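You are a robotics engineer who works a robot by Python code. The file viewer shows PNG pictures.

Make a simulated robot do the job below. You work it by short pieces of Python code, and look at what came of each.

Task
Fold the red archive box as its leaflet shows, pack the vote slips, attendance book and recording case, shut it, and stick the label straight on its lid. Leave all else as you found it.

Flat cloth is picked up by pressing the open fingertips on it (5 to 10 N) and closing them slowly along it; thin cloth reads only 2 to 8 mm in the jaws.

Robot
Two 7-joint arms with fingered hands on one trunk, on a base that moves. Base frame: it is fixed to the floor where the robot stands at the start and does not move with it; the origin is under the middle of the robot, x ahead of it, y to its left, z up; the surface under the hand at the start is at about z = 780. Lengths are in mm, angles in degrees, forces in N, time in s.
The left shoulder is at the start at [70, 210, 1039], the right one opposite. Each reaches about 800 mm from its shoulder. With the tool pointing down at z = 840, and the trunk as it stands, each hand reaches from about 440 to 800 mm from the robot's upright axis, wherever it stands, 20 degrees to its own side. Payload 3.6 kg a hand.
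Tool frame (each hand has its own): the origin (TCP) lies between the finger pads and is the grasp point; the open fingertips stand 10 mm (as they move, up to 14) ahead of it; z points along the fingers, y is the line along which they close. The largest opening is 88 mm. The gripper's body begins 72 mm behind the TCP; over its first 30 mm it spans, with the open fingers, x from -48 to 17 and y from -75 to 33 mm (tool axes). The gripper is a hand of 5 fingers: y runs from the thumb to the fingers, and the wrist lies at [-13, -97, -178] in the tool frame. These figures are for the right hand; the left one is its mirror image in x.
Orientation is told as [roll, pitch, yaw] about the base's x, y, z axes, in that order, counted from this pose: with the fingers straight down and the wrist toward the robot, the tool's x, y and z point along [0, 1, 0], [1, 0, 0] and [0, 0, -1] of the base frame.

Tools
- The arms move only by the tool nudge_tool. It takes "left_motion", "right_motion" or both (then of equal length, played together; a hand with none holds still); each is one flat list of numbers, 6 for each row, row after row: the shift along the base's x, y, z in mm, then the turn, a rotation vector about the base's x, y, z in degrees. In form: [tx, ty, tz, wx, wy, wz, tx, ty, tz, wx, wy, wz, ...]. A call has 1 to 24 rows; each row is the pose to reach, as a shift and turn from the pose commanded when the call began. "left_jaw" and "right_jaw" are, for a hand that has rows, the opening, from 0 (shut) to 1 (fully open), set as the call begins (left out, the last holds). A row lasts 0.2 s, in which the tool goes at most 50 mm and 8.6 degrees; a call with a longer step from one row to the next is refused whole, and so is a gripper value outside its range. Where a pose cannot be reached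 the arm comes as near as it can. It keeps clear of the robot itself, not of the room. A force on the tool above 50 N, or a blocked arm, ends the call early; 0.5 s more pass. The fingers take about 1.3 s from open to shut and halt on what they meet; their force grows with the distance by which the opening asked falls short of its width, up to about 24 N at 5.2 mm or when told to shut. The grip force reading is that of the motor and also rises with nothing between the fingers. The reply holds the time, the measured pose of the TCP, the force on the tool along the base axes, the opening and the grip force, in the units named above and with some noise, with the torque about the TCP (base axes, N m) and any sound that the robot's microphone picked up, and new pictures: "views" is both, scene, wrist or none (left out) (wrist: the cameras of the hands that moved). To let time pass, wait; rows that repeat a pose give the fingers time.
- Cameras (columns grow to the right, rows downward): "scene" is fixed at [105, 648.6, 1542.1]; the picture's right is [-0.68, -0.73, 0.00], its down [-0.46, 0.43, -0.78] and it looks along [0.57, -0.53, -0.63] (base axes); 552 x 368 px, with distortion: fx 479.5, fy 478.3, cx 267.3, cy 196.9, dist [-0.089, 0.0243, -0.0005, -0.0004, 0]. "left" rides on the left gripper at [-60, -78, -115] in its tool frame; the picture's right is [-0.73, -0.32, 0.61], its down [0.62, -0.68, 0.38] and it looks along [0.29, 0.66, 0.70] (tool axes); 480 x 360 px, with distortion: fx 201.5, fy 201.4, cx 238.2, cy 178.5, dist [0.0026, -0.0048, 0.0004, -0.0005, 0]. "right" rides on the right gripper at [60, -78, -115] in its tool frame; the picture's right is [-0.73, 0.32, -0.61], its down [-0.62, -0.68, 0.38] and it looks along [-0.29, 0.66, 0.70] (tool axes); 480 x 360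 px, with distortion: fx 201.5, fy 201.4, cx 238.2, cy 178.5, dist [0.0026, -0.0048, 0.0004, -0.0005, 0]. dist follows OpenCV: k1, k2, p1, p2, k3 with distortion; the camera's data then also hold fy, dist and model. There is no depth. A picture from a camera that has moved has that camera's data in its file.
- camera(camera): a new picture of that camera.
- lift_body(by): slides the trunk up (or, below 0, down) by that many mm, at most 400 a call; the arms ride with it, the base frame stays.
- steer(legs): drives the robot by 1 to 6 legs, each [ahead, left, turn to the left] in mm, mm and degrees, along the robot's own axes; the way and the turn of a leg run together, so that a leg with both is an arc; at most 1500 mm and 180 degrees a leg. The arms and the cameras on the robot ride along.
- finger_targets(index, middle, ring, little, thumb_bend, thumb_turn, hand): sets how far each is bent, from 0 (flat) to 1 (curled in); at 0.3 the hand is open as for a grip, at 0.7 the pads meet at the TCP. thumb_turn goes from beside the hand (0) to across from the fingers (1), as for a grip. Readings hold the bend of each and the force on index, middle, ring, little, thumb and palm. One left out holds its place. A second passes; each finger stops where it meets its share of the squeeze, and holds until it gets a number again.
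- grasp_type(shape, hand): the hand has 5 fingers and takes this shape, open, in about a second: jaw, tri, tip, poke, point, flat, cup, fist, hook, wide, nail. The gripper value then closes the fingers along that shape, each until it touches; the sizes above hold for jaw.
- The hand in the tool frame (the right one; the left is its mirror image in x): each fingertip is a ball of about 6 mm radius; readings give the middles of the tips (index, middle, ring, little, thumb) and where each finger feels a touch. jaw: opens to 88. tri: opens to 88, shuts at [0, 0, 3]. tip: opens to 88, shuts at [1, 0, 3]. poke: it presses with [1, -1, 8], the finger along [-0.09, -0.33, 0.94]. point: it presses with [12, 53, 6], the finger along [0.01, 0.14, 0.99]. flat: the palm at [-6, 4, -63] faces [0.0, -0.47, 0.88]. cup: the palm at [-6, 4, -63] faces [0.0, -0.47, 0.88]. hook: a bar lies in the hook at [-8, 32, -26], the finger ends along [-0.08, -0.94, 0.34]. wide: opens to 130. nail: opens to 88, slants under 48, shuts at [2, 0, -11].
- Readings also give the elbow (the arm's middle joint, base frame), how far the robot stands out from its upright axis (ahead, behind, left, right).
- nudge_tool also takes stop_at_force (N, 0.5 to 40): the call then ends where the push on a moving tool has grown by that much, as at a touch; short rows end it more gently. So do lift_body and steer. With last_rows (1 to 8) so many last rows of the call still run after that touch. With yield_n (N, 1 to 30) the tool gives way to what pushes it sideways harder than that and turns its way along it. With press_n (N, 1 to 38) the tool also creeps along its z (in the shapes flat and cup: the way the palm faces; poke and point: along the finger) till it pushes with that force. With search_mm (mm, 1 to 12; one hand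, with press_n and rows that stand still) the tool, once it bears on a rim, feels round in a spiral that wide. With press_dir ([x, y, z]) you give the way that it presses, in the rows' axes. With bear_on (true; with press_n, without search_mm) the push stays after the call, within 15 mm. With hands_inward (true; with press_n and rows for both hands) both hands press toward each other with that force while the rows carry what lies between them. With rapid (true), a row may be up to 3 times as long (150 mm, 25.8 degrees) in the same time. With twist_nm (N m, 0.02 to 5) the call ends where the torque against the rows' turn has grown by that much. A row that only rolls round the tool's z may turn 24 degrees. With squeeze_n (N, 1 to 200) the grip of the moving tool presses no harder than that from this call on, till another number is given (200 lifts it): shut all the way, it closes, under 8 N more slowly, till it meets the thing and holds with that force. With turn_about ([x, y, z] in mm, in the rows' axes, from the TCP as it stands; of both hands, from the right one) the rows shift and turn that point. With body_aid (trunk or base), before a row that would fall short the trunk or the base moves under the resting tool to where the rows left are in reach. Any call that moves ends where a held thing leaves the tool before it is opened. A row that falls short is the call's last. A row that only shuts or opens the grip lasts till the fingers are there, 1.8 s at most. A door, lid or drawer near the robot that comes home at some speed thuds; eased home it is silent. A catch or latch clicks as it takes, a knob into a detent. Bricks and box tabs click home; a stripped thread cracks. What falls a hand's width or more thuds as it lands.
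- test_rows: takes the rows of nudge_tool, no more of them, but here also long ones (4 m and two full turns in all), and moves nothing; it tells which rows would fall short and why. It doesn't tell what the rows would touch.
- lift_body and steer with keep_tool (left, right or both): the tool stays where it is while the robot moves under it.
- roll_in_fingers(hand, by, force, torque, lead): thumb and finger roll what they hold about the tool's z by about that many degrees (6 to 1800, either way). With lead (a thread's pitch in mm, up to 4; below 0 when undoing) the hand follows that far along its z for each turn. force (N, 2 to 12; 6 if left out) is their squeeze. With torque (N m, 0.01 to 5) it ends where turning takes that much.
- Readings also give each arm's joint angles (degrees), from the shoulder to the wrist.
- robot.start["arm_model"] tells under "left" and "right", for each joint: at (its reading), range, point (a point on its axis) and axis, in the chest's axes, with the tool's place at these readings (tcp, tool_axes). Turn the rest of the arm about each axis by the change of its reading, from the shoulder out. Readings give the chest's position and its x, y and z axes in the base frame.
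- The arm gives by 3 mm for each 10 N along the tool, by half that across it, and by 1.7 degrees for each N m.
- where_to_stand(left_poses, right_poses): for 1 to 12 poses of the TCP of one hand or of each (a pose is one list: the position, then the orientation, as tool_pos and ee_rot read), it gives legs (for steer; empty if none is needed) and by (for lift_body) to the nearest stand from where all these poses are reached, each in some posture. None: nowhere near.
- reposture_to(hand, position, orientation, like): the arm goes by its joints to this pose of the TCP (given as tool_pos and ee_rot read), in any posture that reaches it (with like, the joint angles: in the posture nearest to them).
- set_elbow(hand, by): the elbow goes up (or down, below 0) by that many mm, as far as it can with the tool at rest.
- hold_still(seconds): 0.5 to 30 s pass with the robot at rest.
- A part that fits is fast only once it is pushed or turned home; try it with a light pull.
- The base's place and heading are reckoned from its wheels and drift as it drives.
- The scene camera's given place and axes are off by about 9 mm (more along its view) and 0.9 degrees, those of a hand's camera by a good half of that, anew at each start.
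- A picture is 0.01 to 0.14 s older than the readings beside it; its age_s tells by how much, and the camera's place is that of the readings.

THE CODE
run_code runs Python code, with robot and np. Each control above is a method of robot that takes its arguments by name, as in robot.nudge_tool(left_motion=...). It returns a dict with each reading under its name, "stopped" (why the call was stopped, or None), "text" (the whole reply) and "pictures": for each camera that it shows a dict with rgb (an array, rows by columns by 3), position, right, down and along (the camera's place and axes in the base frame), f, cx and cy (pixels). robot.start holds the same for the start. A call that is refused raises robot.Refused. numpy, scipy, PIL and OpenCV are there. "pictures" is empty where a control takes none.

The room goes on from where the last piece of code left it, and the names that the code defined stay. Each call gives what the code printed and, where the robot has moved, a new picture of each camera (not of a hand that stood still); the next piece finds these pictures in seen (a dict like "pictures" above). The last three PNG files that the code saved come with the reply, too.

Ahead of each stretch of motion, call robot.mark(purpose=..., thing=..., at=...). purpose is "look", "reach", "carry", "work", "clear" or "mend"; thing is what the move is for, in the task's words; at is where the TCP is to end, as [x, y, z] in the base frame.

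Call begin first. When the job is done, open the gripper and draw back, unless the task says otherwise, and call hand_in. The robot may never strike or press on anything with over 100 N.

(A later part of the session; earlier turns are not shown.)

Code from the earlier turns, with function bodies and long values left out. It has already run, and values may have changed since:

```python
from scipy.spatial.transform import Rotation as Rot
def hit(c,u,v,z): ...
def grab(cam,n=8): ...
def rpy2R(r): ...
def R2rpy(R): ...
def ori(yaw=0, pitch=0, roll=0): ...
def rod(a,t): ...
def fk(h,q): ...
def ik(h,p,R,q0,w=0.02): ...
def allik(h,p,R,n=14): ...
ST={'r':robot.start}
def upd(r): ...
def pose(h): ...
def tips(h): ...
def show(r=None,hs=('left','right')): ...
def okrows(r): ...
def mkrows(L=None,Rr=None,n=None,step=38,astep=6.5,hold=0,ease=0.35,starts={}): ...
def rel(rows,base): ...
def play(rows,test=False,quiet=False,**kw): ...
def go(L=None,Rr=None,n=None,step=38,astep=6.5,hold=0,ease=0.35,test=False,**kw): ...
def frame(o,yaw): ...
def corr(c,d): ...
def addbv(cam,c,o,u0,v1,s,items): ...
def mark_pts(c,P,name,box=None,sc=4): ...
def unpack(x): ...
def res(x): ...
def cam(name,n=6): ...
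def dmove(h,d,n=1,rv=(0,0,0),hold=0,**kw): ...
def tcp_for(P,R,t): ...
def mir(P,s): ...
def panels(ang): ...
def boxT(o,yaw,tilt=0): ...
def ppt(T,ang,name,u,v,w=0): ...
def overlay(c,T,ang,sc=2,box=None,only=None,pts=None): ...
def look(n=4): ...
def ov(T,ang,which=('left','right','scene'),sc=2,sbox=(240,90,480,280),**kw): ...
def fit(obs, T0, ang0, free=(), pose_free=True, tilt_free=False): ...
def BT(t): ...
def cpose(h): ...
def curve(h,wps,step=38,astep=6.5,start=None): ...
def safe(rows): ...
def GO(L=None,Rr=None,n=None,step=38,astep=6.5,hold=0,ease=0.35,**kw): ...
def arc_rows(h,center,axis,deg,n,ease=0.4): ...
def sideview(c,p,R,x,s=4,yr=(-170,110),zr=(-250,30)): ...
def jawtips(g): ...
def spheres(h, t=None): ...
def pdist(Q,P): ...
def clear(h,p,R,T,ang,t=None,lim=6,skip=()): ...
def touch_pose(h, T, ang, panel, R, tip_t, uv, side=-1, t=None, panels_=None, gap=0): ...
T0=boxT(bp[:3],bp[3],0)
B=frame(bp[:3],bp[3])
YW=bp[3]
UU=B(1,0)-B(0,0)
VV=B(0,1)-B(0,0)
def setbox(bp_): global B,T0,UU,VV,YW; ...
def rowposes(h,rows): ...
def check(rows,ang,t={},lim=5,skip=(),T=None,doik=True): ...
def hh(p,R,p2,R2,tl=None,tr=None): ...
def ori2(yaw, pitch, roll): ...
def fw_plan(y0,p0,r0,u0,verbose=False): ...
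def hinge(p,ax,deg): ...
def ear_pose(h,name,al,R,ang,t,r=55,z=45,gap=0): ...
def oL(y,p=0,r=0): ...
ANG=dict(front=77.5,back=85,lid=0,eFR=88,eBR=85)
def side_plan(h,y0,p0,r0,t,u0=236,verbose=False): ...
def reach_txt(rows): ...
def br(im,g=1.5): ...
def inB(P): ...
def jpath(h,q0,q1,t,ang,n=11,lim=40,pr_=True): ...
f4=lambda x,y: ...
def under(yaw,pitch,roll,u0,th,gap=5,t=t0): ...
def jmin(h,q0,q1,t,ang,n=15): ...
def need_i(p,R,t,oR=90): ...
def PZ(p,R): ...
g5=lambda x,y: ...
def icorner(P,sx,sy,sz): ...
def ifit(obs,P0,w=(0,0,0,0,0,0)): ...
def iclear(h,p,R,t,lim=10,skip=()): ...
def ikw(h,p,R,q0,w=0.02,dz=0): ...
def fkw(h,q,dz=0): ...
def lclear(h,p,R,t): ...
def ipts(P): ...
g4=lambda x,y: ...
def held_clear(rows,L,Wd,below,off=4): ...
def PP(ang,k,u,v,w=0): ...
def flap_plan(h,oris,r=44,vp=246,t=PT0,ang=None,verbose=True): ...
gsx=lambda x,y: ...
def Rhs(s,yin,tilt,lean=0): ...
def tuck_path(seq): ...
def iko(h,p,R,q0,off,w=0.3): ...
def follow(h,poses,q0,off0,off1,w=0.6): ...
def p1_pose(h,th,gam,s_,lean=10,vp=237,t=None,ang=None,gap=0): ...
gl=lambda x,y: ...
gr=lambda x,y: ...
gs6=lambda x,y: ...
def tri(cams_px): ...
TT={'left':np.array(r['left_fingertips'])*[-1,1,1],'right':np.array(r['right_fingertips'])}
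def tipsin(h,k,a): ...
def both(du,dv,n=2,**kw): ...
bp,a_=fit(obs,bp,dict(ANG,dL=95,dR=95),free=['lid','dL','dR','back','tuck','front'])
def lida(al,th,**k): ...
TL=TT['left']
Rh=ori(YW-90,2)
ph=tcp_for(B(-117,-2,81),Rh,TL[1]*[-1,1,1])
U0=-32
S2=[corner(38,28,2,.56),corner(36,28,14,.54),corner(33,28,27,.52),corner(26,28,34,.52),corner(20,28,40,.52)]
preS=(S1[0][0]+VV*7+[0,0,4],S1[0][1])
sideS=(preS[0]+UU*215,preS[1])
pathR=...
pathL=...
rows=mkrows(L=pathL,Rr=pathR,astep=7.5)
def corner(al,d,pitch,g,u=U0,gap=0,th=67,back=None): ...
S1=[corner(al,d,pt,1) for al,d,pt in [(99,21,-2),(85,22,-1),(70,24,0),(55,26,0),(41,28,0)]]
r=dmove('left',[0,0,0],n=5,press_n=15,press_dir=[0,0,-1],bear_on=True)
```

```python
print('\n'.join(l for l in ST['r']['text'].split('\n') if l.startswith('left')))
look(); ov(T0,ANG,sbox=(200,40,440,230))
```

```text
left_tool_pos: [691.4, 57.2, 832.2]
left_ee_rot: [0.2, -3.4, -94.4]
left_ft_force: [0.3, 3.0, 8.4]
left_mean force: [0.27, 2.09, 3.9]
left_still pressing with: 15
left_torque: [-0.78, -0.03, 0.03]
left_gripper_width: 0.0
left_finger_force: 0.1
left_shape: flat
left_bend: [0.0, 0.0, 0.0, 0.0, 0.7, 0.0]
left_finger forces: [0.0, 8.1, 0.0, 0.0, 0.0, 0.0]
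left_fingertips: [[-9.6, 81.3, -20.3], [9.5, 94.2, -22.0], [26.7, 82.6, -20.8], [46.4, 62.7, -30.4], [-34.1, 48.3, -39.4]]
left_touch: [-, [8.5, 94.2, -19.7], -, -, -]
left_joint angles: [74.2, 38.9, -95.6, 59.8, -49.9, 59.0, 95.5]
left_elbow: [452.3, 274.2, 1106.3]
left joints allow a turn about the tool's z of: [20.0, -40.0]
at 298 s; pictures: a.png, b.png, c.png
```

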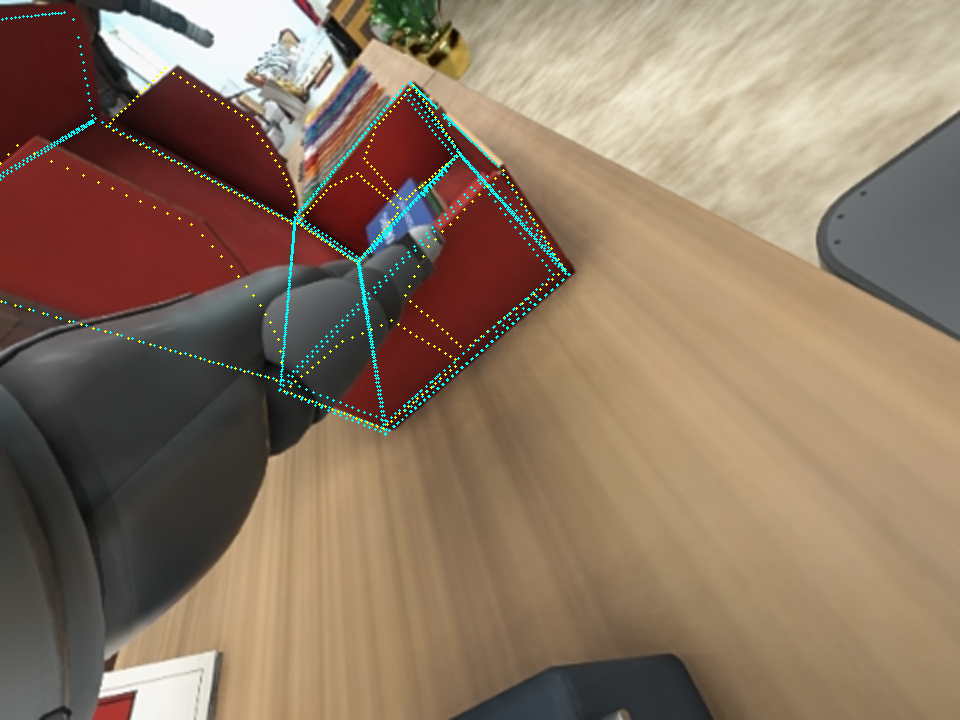

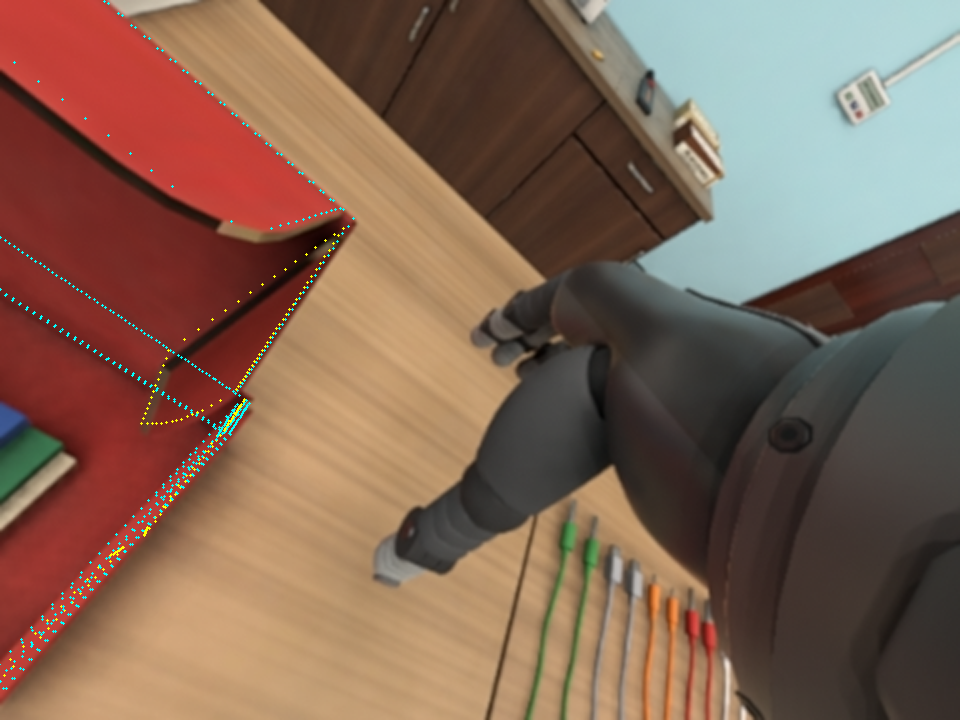

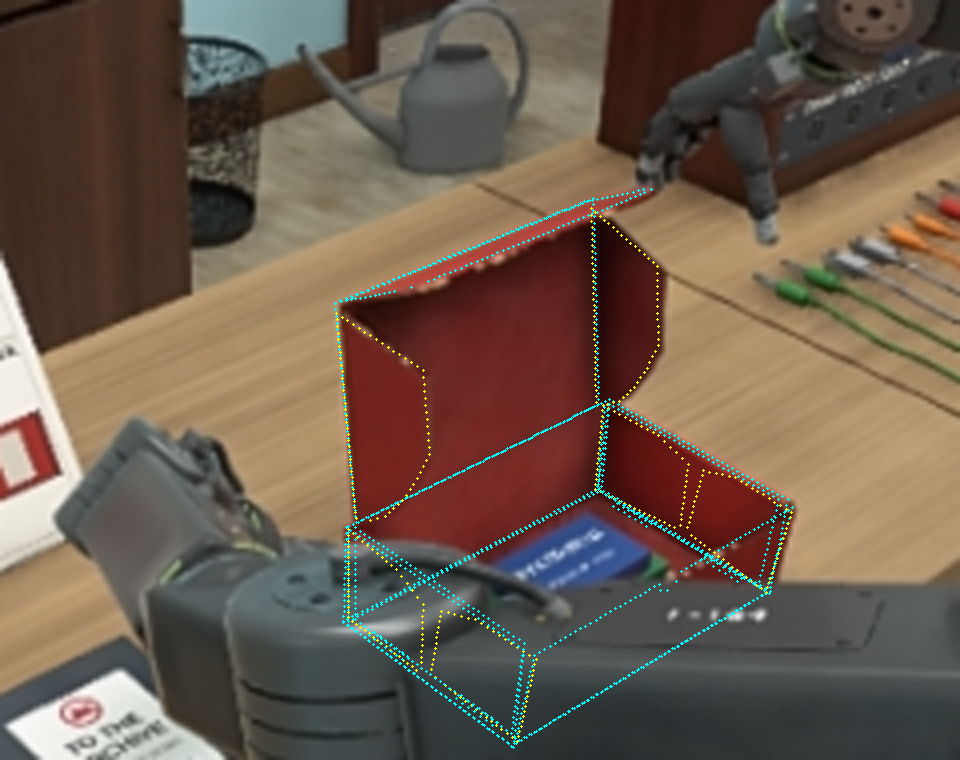

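```python
bp=(bp[0]-0.5,bp[1]-2,bp[2],bp[3],0); setbox(bp); Ti=np.linalg.inv(T0)
S1=[corner(al,d,pt,1,th=70) for al,d,pt in [(99,21,-2),(85,22,-1),(70,24,0),(55,26,0),(41,28,0)]]
preS=(S1[0][0]+VV*7+[0,0,4],S1[0][1])
rows=mkrows(Rr=[preS],step=40); check(rows,ANG,t={'right':jawtips(1)},lim=5)
robot.mark(purpose='reach',thing='lid of the red archive box',at=S1[0][0].round().tolist())
r=play(safe(rows)); show(r,('left',)); print(inB(tips('left')).round(1))
if np.linalg.norm(r['right_ft_force'])<2.5:
    robot.mark(purpose='work',thing='lid of the red archive box (shut)',at=S1[-1][0].round().tolist())
    r=GO(Rr=S1,step=20); show(r,('left',))
look(); ov(T0,lida(41,70),sbox=(200,40,440,230))
```

```text
6 rows; every row is in reach
right fingertips at the last pose, as now bent (base frame): [[807.0, -121.0, 981.0], [807.0, -136.0, 980.0], [806.0, -150.0, 983.0], [803.0, -162.0, 999.0], [708.0, -120.0, 985.0]]
t 303.1 stopped: None
  right [757.6, -124.4, 985.0] [0.1, 2.0, -4.1] F [0.1, 0.2, 0.3] w 75.9 ff [0.1, 0.1, 0.0, 0.0, 0.8, 0.1] q [86.0, 5.0, -84.0, 58.0, 56.0, -71.0, 54.0]
  > right joints allow a turn about the tool's z of: [40.0, -60.0]
t 303.1 stopped: None
  left [690.4, 55.3, 836.9] [0.5, -4.5, -94.4] F [-0.3, -1.8, 14.9] w 0.0 ff [0.0, 14.4, 0.1, 0.0, 0.0, 0.0] q [74.0, 39.0, -95.0, 60.0, -49.0, 59.0, 95.0]
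  > right joints allow a turn about the tool's z of: [40.0, -60.0]
[[-125.9  -20.8   81.1]
 [-118.3   -2.2   78.2]
 [-124.5   15.5   82. ]
 [-145.    35.2   90.2]
 [-160.4  -45.3   97.4]]
t 305.3 stopped: None
  right [635.2, -113.0, 940.0] [0.0, -0.1, -4.0] F [2.1, -0.1, 1.1] w 78.5 ff [2.1, 0.2, 0.0, 0.1, 0.0, 0.0] q [95.0, 16.0, -108.0, 98.0, 54.0, -69.0, 91.0]
  > right joints allow a turn about the tool's z of: [70.0, -120.0]
t 305.3 stopped: None
  left [691.9, 55.3, 836.2] [0.5, -4.7, -94.4] F [0.1, -0.4, 15.4] w 0.0 ff [0.0, 15.1, 0.0, 0.1, 0.1, 0.0] q [73.0, 39.0, -94.0, 59.0, -49.0, 59.0, 94.0]
  > right joints allow a turn about the tool's z of: [70.0, -120.0]
at 307 s; pictures: scene, right, a.png, b.png, c.png
```

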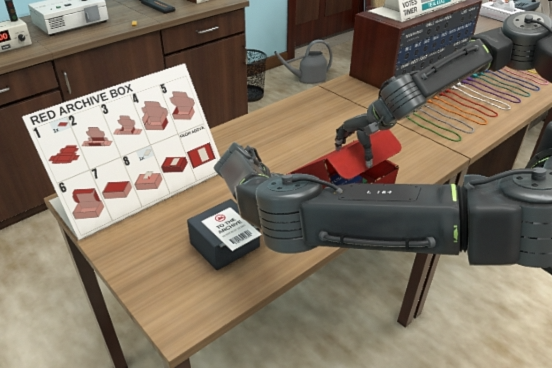

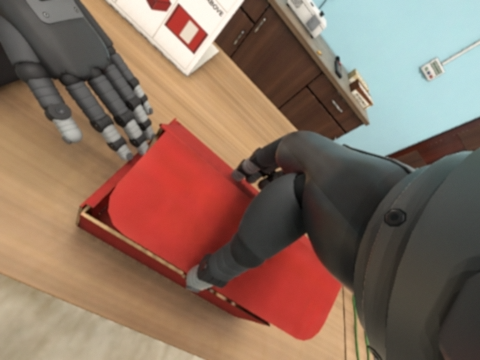

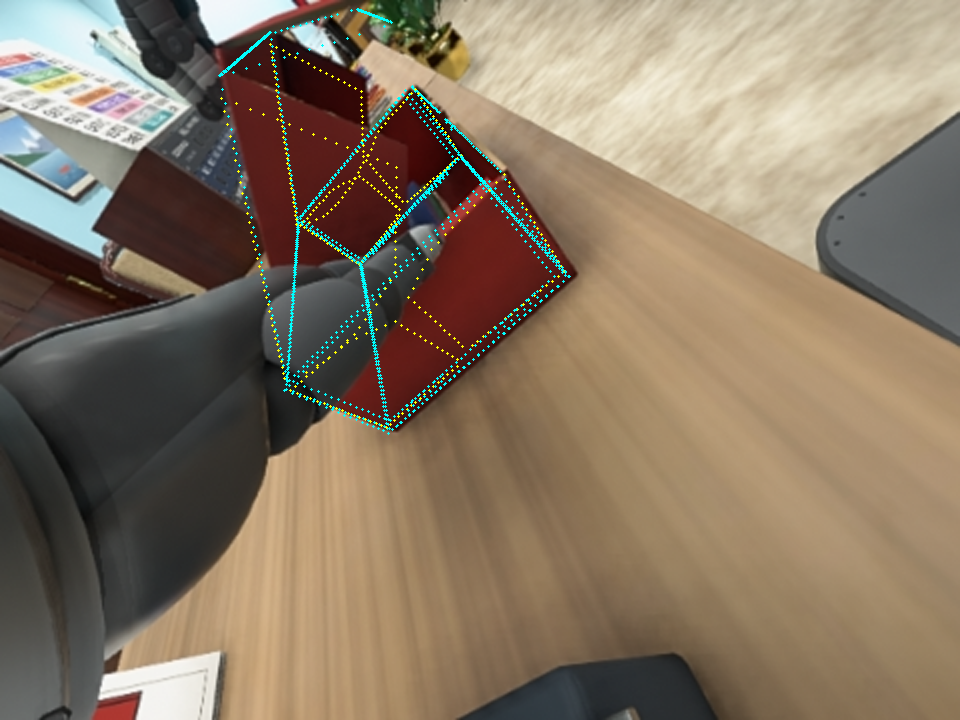

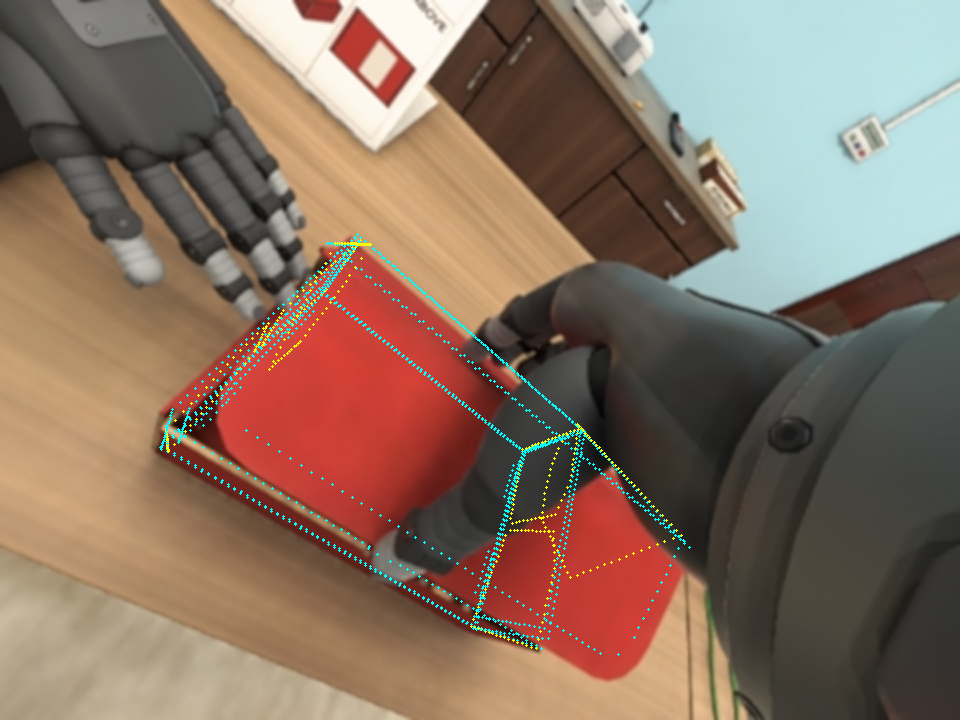

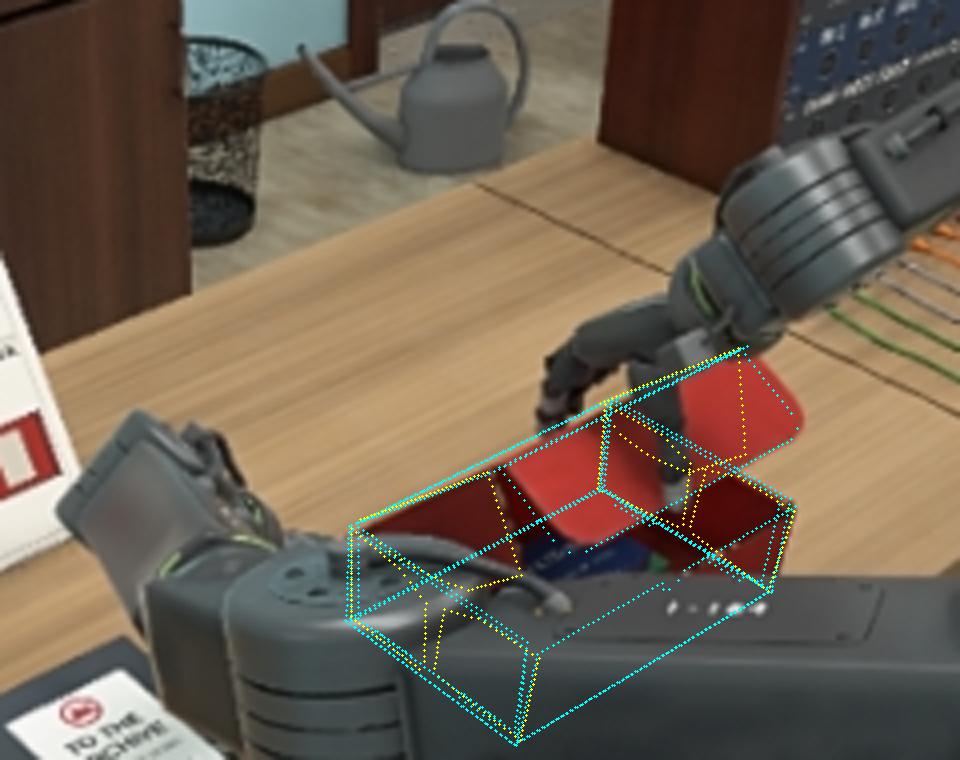

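```python
obs=[('right','tuck',-99,355,110,216),('right','tuck',89,359,302,340),('right','lid',-108.4,294,161,124),('left','lid',-108.4,294,109.5,26),('left','dL',-171.7,265,203.5,72),('left','base',-120.5,-78,288,137),('left','base',-120.5,78,197,216),('left','front',-115,-149,251,82),
('scene','tuck',-89,359,*gsx(585,542)),('scene','tuck',99,355,*gsx(804,424)),('scene','lid',-108.4,294,*gsx(503,461)),('scene','front',115,-149,*gsx(793,508)),('right','front',-115,-149,83,212)]
_,a_=fit(obs,bp,lida(43,64),free=['lid','tuck','back','front'],pose_free=False)
print('alpha',180-a_['back']-a_['lid'])
print(tipsin('right','lid',a_).round(1)[:3],tipsin('right','tuck',a_).round(1)[4]); print(ST['r']['right_fingertips'],ST['r']['right_touch'])
ov(T0,a_,sbox=(200,40,440,230))
```

```text
pose [ 686.3 -150.3  782.3   -4.1   -0. ] {'lid': 41.7, 'tuck': 70.1, 'back': 95.5, 'front': 83.6} res [-4.8 -8.4  1.2 -3.  -1.6 -0.4  0.4 -1.  -2.4  0.5 -1.8  0.4 -4.1  2.2
 -1.   2.8  2.9  1.9  1.1  0.7 -0.2  2.7  0.6 -0.4 -0.9  0.7]
alpha 42.79828650650789
[[-39.6 261.9 -10.3]
 [-24.7 259.5 -11.1]
 [-10.7 261.4 -14.6]] [-33.5 359.5 -19.5]
[[6.0, 46.2, 2.6], [-8.9, 48.5, 3.6], [-22.9, 49.4, -0.2], [-36.4, 47.5, -15.8], [0.1, -50.4, 1.0]] [[4.8, 43.0, 6.2], None, None, None, None]
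at 307 s; pictures: a.png, b.png, c.png
```

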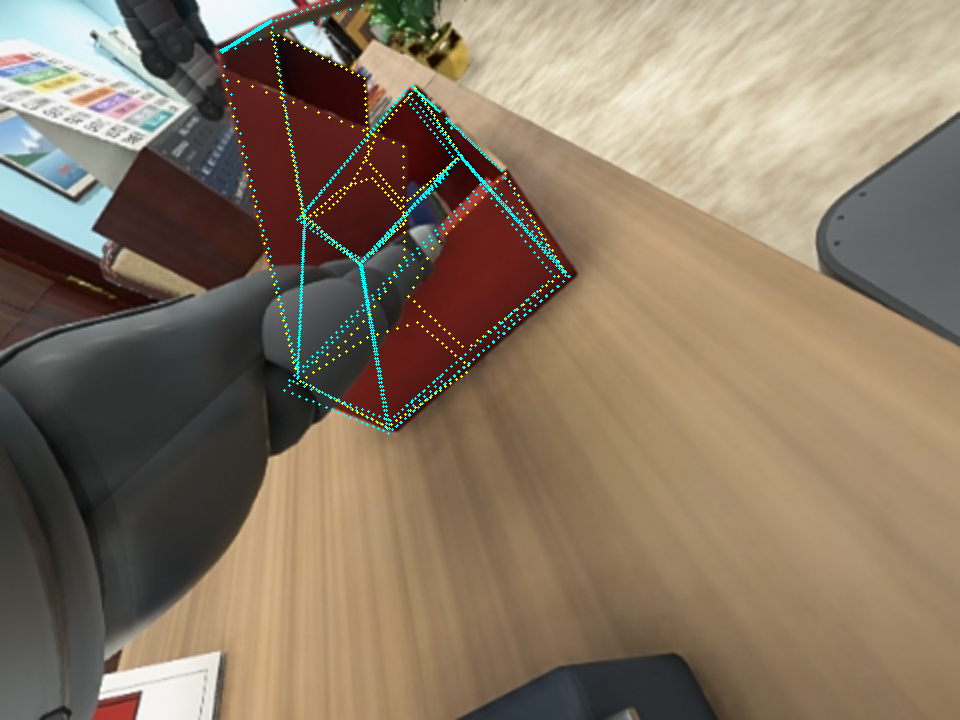

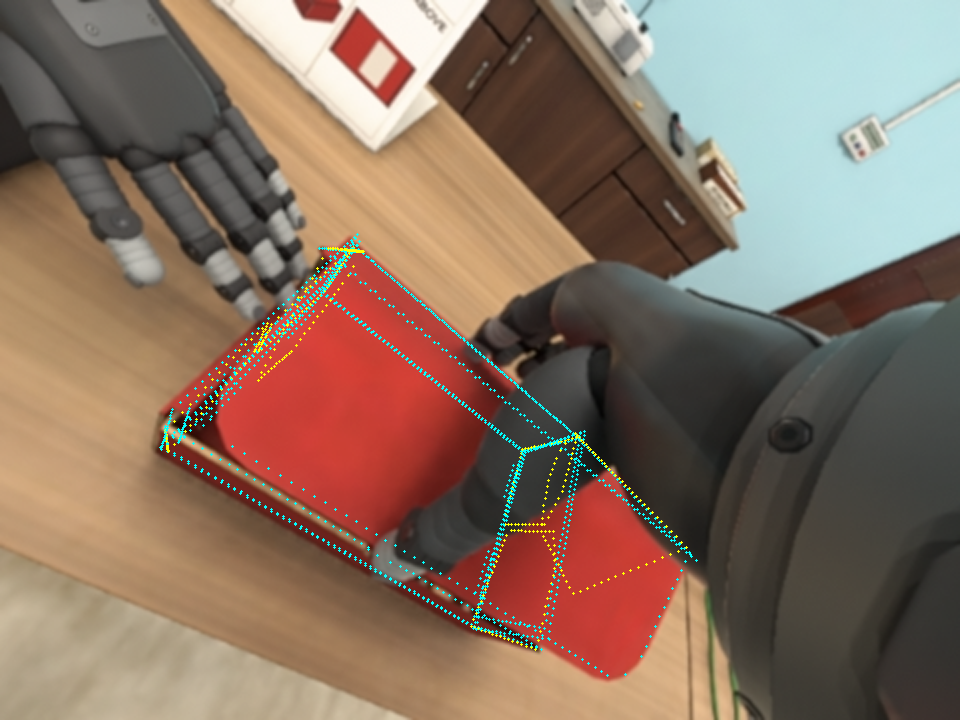

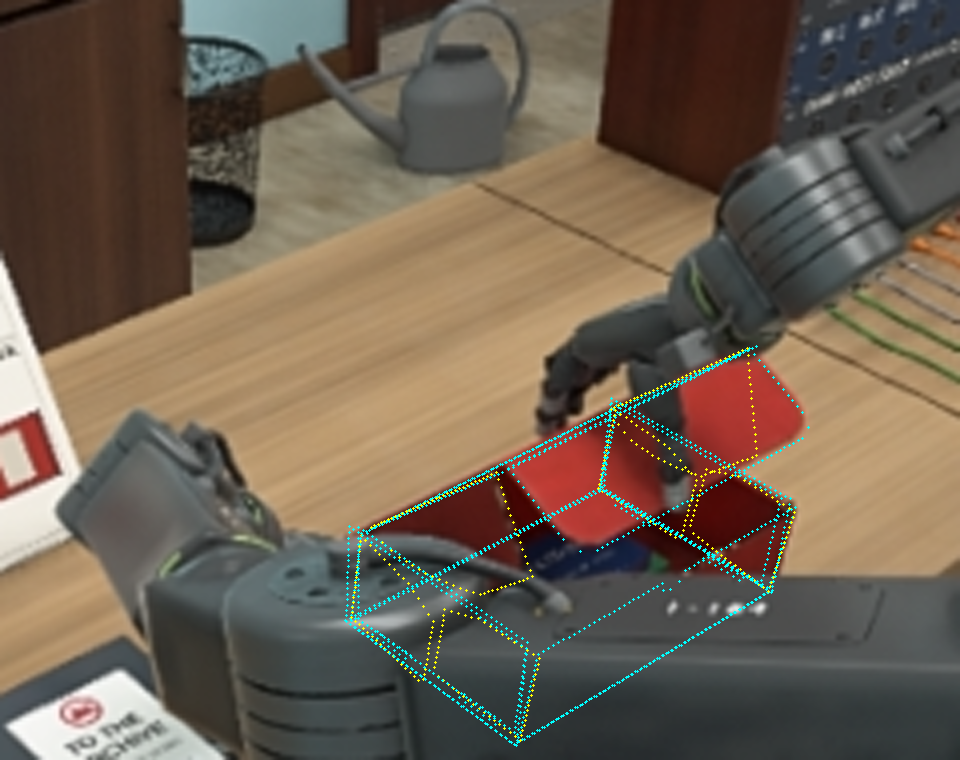

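```python
ANG.update(front=83.6)
def two(al,th,d,rr,back,g=None):
    a=dict(ANG,back=back,lid=180-back-al,tuck=th); F=PP(a,'lid',U0,294-d,-9); Tt=PP(a,'tuck',U0,294+rr,-7.5)
    dv=inB(F)[0]-inB(Tt)[0]; L=np.hypot(dv[1],dv[2]); gg=(L-12)/87 if g is None else g; t=jawtips(gg)
    ft=(t[0]+t[1])/2*[0,1,1]; tt=t[4]*[0,1,1]; pitch=np.degrees(np.arctan2(dv[2],dv[1])+np.arctan2((ft-tt)[2],(ft-tt)[1]))
    R=ori(YW,pitch); p=(F+Tt)/2-R@((ft+tt)/2)
    print((al,th),'g',round((L-12)/87,2),'pitch',round(pitch,1),inB(p)[0].round(1),'tuck tip',inB(PP(a,'tuck',0,359,-2))[0].round(),clear('right',p,R,T0,a,t=t,lim=7))
    return p,R
C1=two(41,71,33,41,95); C2=two(38,87,33,41,94); C3=two(34,104,33,42,92); C4=two(27,104,33,42,92); C5=two(21,102,33,42,92)
print(reach_txt(mkrows(Rr=[C1,C2,C3,C4,C5],step=12,astep=5)))
```

```text
(41, 71) g 0.65 pitch 0.2 [-32.  -43.8 157.4] tuck tip [ -0. -97. 135.] ['lid:mT+1@(-23,260,-9)', 'tuck:tT-1@(-32,335,-8)']
(38, 87) g 0.6 pitch 12.2 [-32.  -44.7 146.8] tuck tip [  0. -87. 113.] ['lid:iT+1@(-37,261,-9)', 'tuck:tT-1@(-32,335,-8)']
(34, 104) g 0.53 pitch 26.7 [-32.  -43.6 134.3] tuck tip [  0. -70.  92.] ['lid:iT+1@(-37,261,-9)', 'tuck:tT-1@(-32,336,-8)']
(27, 104) g 0.53 pitch 33.7 [-32.  -50.3 119.6] tuck tip [ -0. -71.  75.] ['lid:iT+1@(-37,261,-9)', 'tuck:tT-1@(-32,336,-8)']
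(21, 102) g 0.54 pitch 38.5 [-32.  -55.2 106.7] tuck tip [ -0. -73.  60.] ['lid:iT+1@(-37,261,-9)', 'tuck:tT-1@(-32,336,-8)']
right hand would fall short: row 9 (row 9: joint 3, 6 at its end (1 is at the shoulder); short by 7.0 mm and 2.0 degrees; another posture of the arm reaches the last pose; with body_aid the robot looks for a place from which the rows are in reach)
at 309 s; pictures: scene
```

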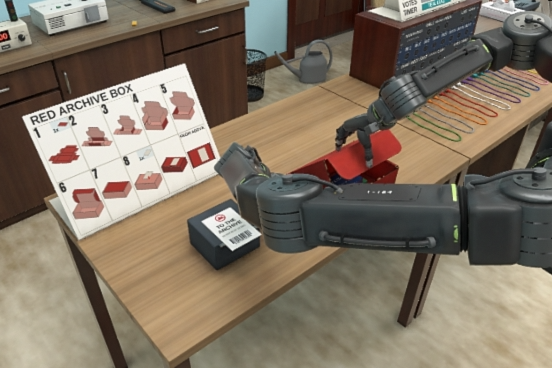

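```python
def lean(PR,deg,g):
    p,R=PR; t=jawtips(g); c=np.array([2,0,3.5]); R2=R@Rot.from_euler('y',deg,degrees=True).as_matrix(); return p+R@c-R2@c,R2
for dg in (10,-10,16):
    CC_=[lean(C1,dg*.25,.65),lean(C2,dg*.5,.6),lean(C3,dg*.8,.53),lean(C4,dg,.53),lean(C5,dg,.53)]
    print(dg,inB(CC_[-1][0]+CC_[-1][1]@[-13,-97,-178]).round(),reach_txt(mkrows(Rr=CC_,step=12,astep=5)))
```

```text
10 [[  12. -239.  181.]] every row is in reach
-10 [[ -51. -242.  185.]] right hand would fall short: row 9 (row 9: joint 3, 6 at its end (1 is at the shoulder); short by 11.0 mm and 4.0 degrees; another posture of the arm reaches the last pose; with body_aid the robot looks for a place from which the rows are in reach)
16 [[  30. -235.  177.]] every row is in reach
at 311 s; pictures: scene
```

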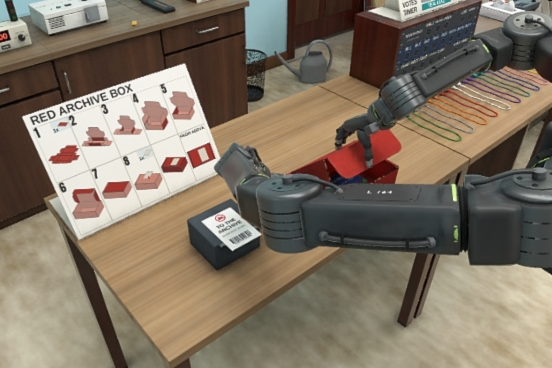

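```python
dg=10; CC_=[lean(C1,dg*.25,.65),lean(C2,dg*.5,.6),lean(C3,dg*.8,.53),lean(C4,dg,.53),lean(C5,dg,.53)]
r=GO(Rr=[CC_[0]],n=3,right_jaw=0.65,ease=0)
r=GO(Rr=[CC_[1]],n=3,right_jaw=0.58,ease=0)
print(r['right_fingertips'])
r=GO(Rr=[CC_[2]],n=3,right_jaw=0.51,ease=0); show(r,('left',))
look(4); ov(T0,dict(ANG,back=92,lid=180-92-34,tuck=104),sbox=(200,40,440,230))
```

```text
t 314.6 stopped: None
  right [642.7, -115.4, 938.7] [2.3, 0.0, -4.1] F [-0.4, 0.9, 0.6] w 63.1 ff [1.6, 0.0, 0.0, 0.0, 1.5, 0.0] q [94.0, 17.0, -107.0, 97.0, 54.0, -67.0, 90.0]
  > right joints allow a turn about the tool's z of: [80.0, -120.0]
t 315.9 stopped: None
  right [644.5, -115.9, 930.2] [4.8, -12.4, -4.0] F [-1.5, 0.4, 2.7] w 48.6 ff [3.0, 0.0, 0.1, 0.0, 3.5, 0.0] q [91.0, 19.0, -110.0, 104.0, 33.0, -68.0, 103.0]
  > right joints allow a turn about the tool's z of: [110.0, -70.0]
[[5.0, 28.7, 2.9], [-9.2, 37.2, 2.5], [-23.0, 34.8, 0.4], [-35.5, 29.8, -10.0], [-0.2, -26.5, 2.7]]
t 317.1 stopped: None
  right [642.7, -115.3, 918.4] [8.2, -26.6, -4.0] F [-4.3, -0.3, 3.4] w 44.8 ff [1.7, 0.0, 0.1, 0.1, 4.3, 0.0] q [85.0, 21.0, -113.0, 108.0, 8.0, -72.0, 114.0]
  > right joints allow a turn about the tool's z of: [10.0, -360.0]
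t 317.1 stopped: None
  left [690.5, 55.9, 836.5] [0.5, -4.5, -94.4] F [0.3, -0.6, 15.5] w 0.0 ff [0.0, 15.0, 0.0, 0.1, 0.0, 0.0] q [73.0, 39.0, -94.0, 59.0, -49.0, 59.0, 94.0]
  > right joints allow a turn about the tool's z of: [10.0, -360.0]
at 317 s; pictures: scene, right, a.png, b.png, c.png
```

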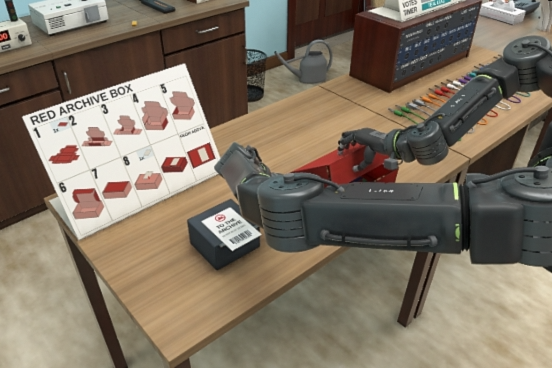

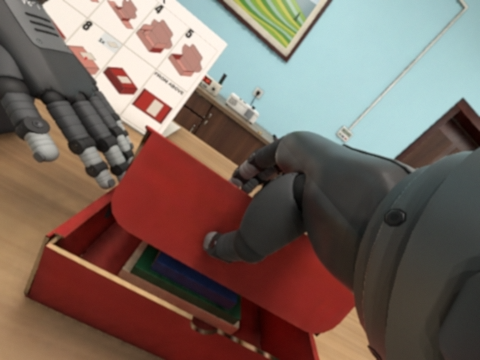

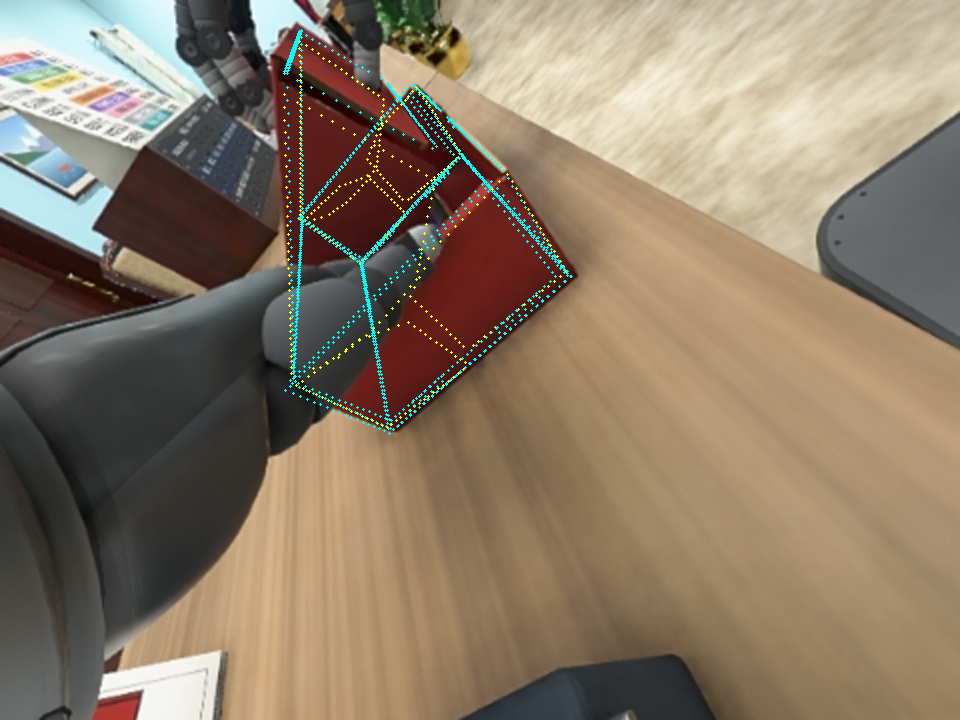

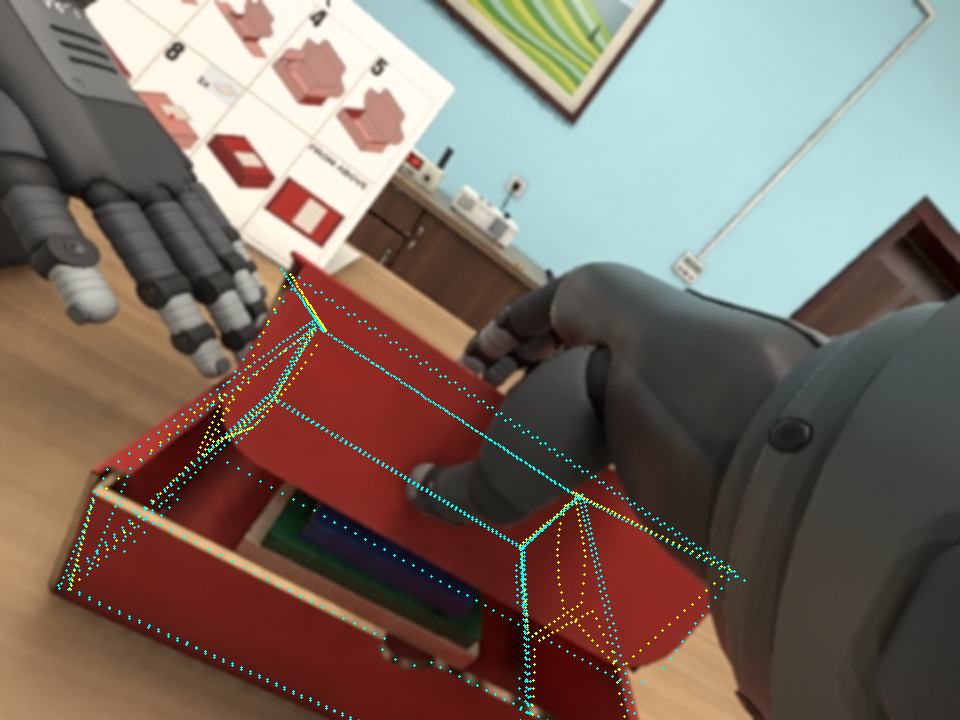

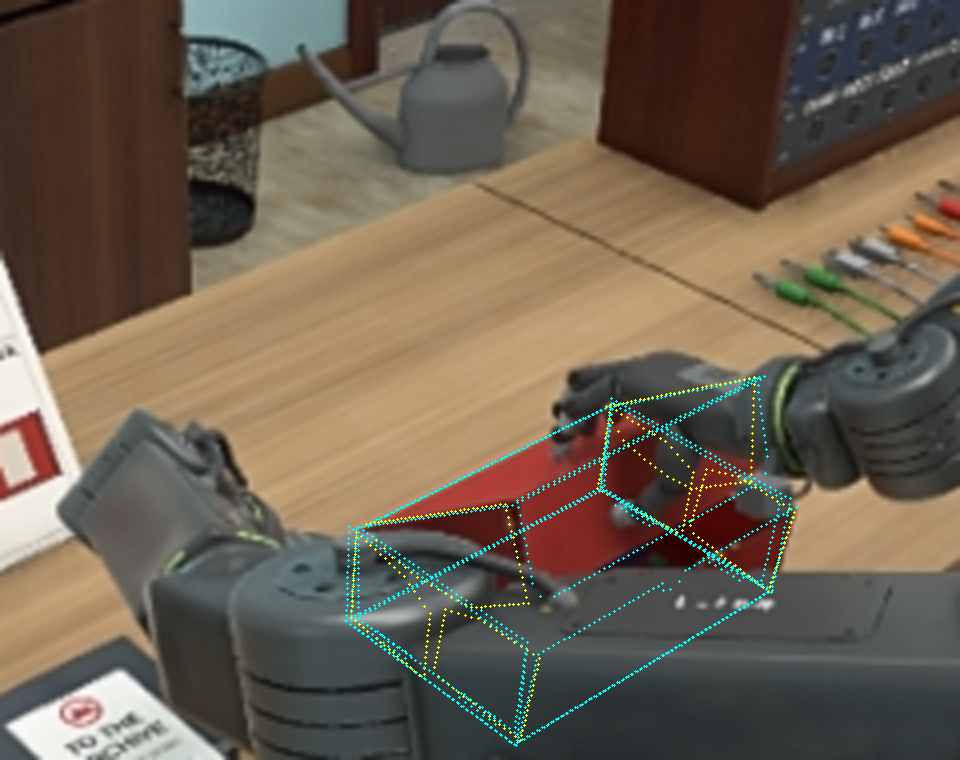

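```python
def fitlid(obs,al,th,back=90):
    _,a=fit(obs,bp,dict(ANG,back=back,lid=180-back-al,tuck=th),free=['lid','tuck','back'],pose_free=False); print('alpha',round(180-a['back']-a['lid'],1),'tuck tip',inB(PP(a,'tuck',0,359,-2))[0].round(1),'wall top',inB(PP(a,'front',50,-149,0))[0].round(1)); return a
a_=fitlid([('right','lid',-108.4,294,147,127.5),('right','tuck',-99,355,114.5,217),('right','tuck',89,359,315,334),('left','lid',-108.4,294,137,29),('left','tuck',-99,355,212,76),('scene','lid',-108.4,294,*gsx(511,502))],35,103)
print(tipsin('right','lid',a_).round(1)[:3],tipsin('right','tuck',a_).round(1)[4])
for al in (30,27,24,21): print(al,inB(PP(dict(a_,lid=180-a_['back']-al),'tuck',0,359,-2))[0].round(1))
ov(T0,a_,which=('right','left'))
```

```text
pose [ 686.3 -150.3  782.3   -4.1   -0. ] {'lid': 48.4, 'tuck': 109.6, 'back': 95.1} res [-3.8  0.7 -7.2 -5.3 -3.2 -0.3 -0.2  0.4 -1.4 -3.4  0.5 -1. ]
alpha 36.5 tuck tip [ -0.  -66.9  96. ] wall top [ 50.  -83.1  71.7]
[[-37.5 265.2  -5.3]
 [-23.  261.  -14.4]
 [ -9.1 263.3 -10.7]] [-31.4 332.5 -10.4]
30 [ -0.  -68.8  80.5]
27 [  0.  -69.1  73.2]
24 [  0. -69.  66.]
21 [  0.  -68.5  58.7]
at 317 s; pictures: a.png, b.png
```

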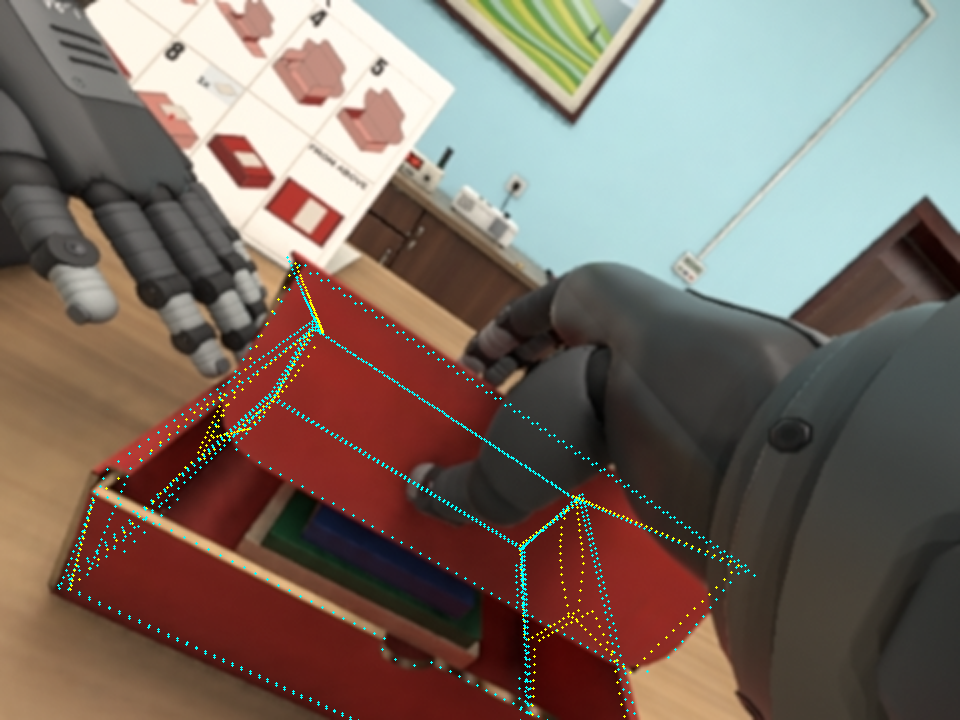

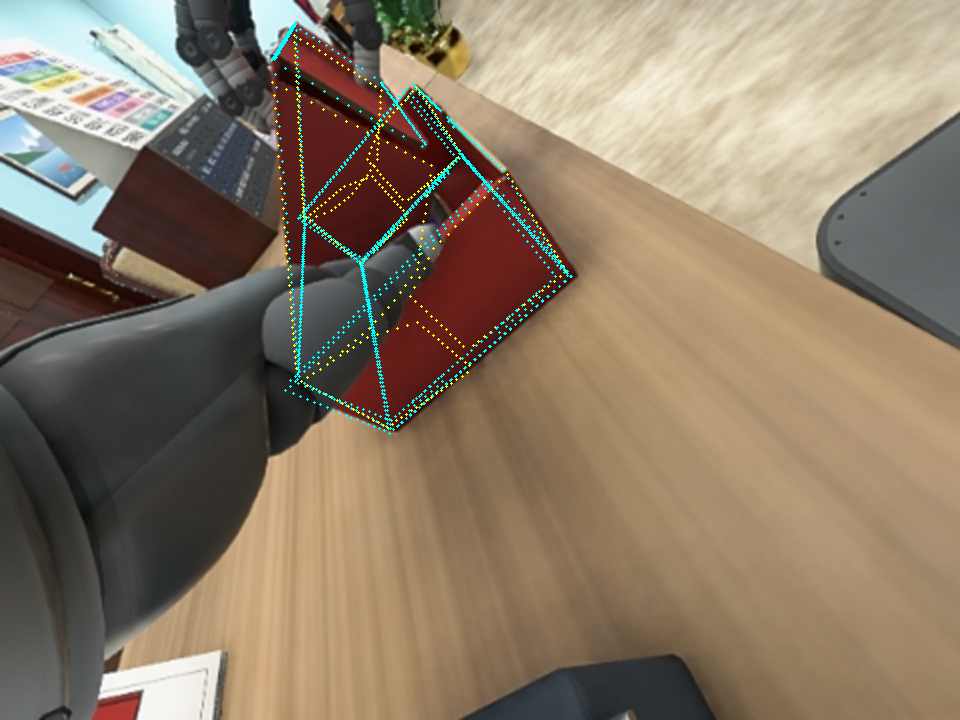

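```python
C6=(CC_[4][0]+[0,0,-4],CC_[4][1])
print(inB(C6[0]+np.array(ST['r']['right_fingertips'])@C6[1].T).round(1))
r=GO(Rr=[CC_[3],C6],step=9,astep=4)
look(4); ov(T0,dict(a_,lid=180-a_['back']-21),sbox=(200,40,440,230))
```

```text
[[-37.2 -32.6 115.6]
 [-22.7 -24.7 121.7]
 [ -8.8 -28.2 119. ]
 [  5.4 -34.1 122.7]
 [-31.2 -73.2  85.9]]
t 318.1 stopped: stopped in row 3 (right hand): the held thing left the tool; the commanded pose is now the measured one
  right [641.7, -115.3, 909.7] [9.0, -29.6, -3.8] F [-3.1, -0.8, 2.1] w 47.3 ff [0.0, 0.1, 0.1, 0.1, 2.6, 0.0] q [83.0, 21.0, -114.0, 108.0, 2.0, -73.0, 117.0]
  > right joints allow a turn about the tool's z of: [10.0, -350.0]
  > stopped in row 3 (right hand): the held thing left the tool; the commanded pose is now the measured one
at 318 s; pictures: scene, right, a.png, b.png, c.png
```

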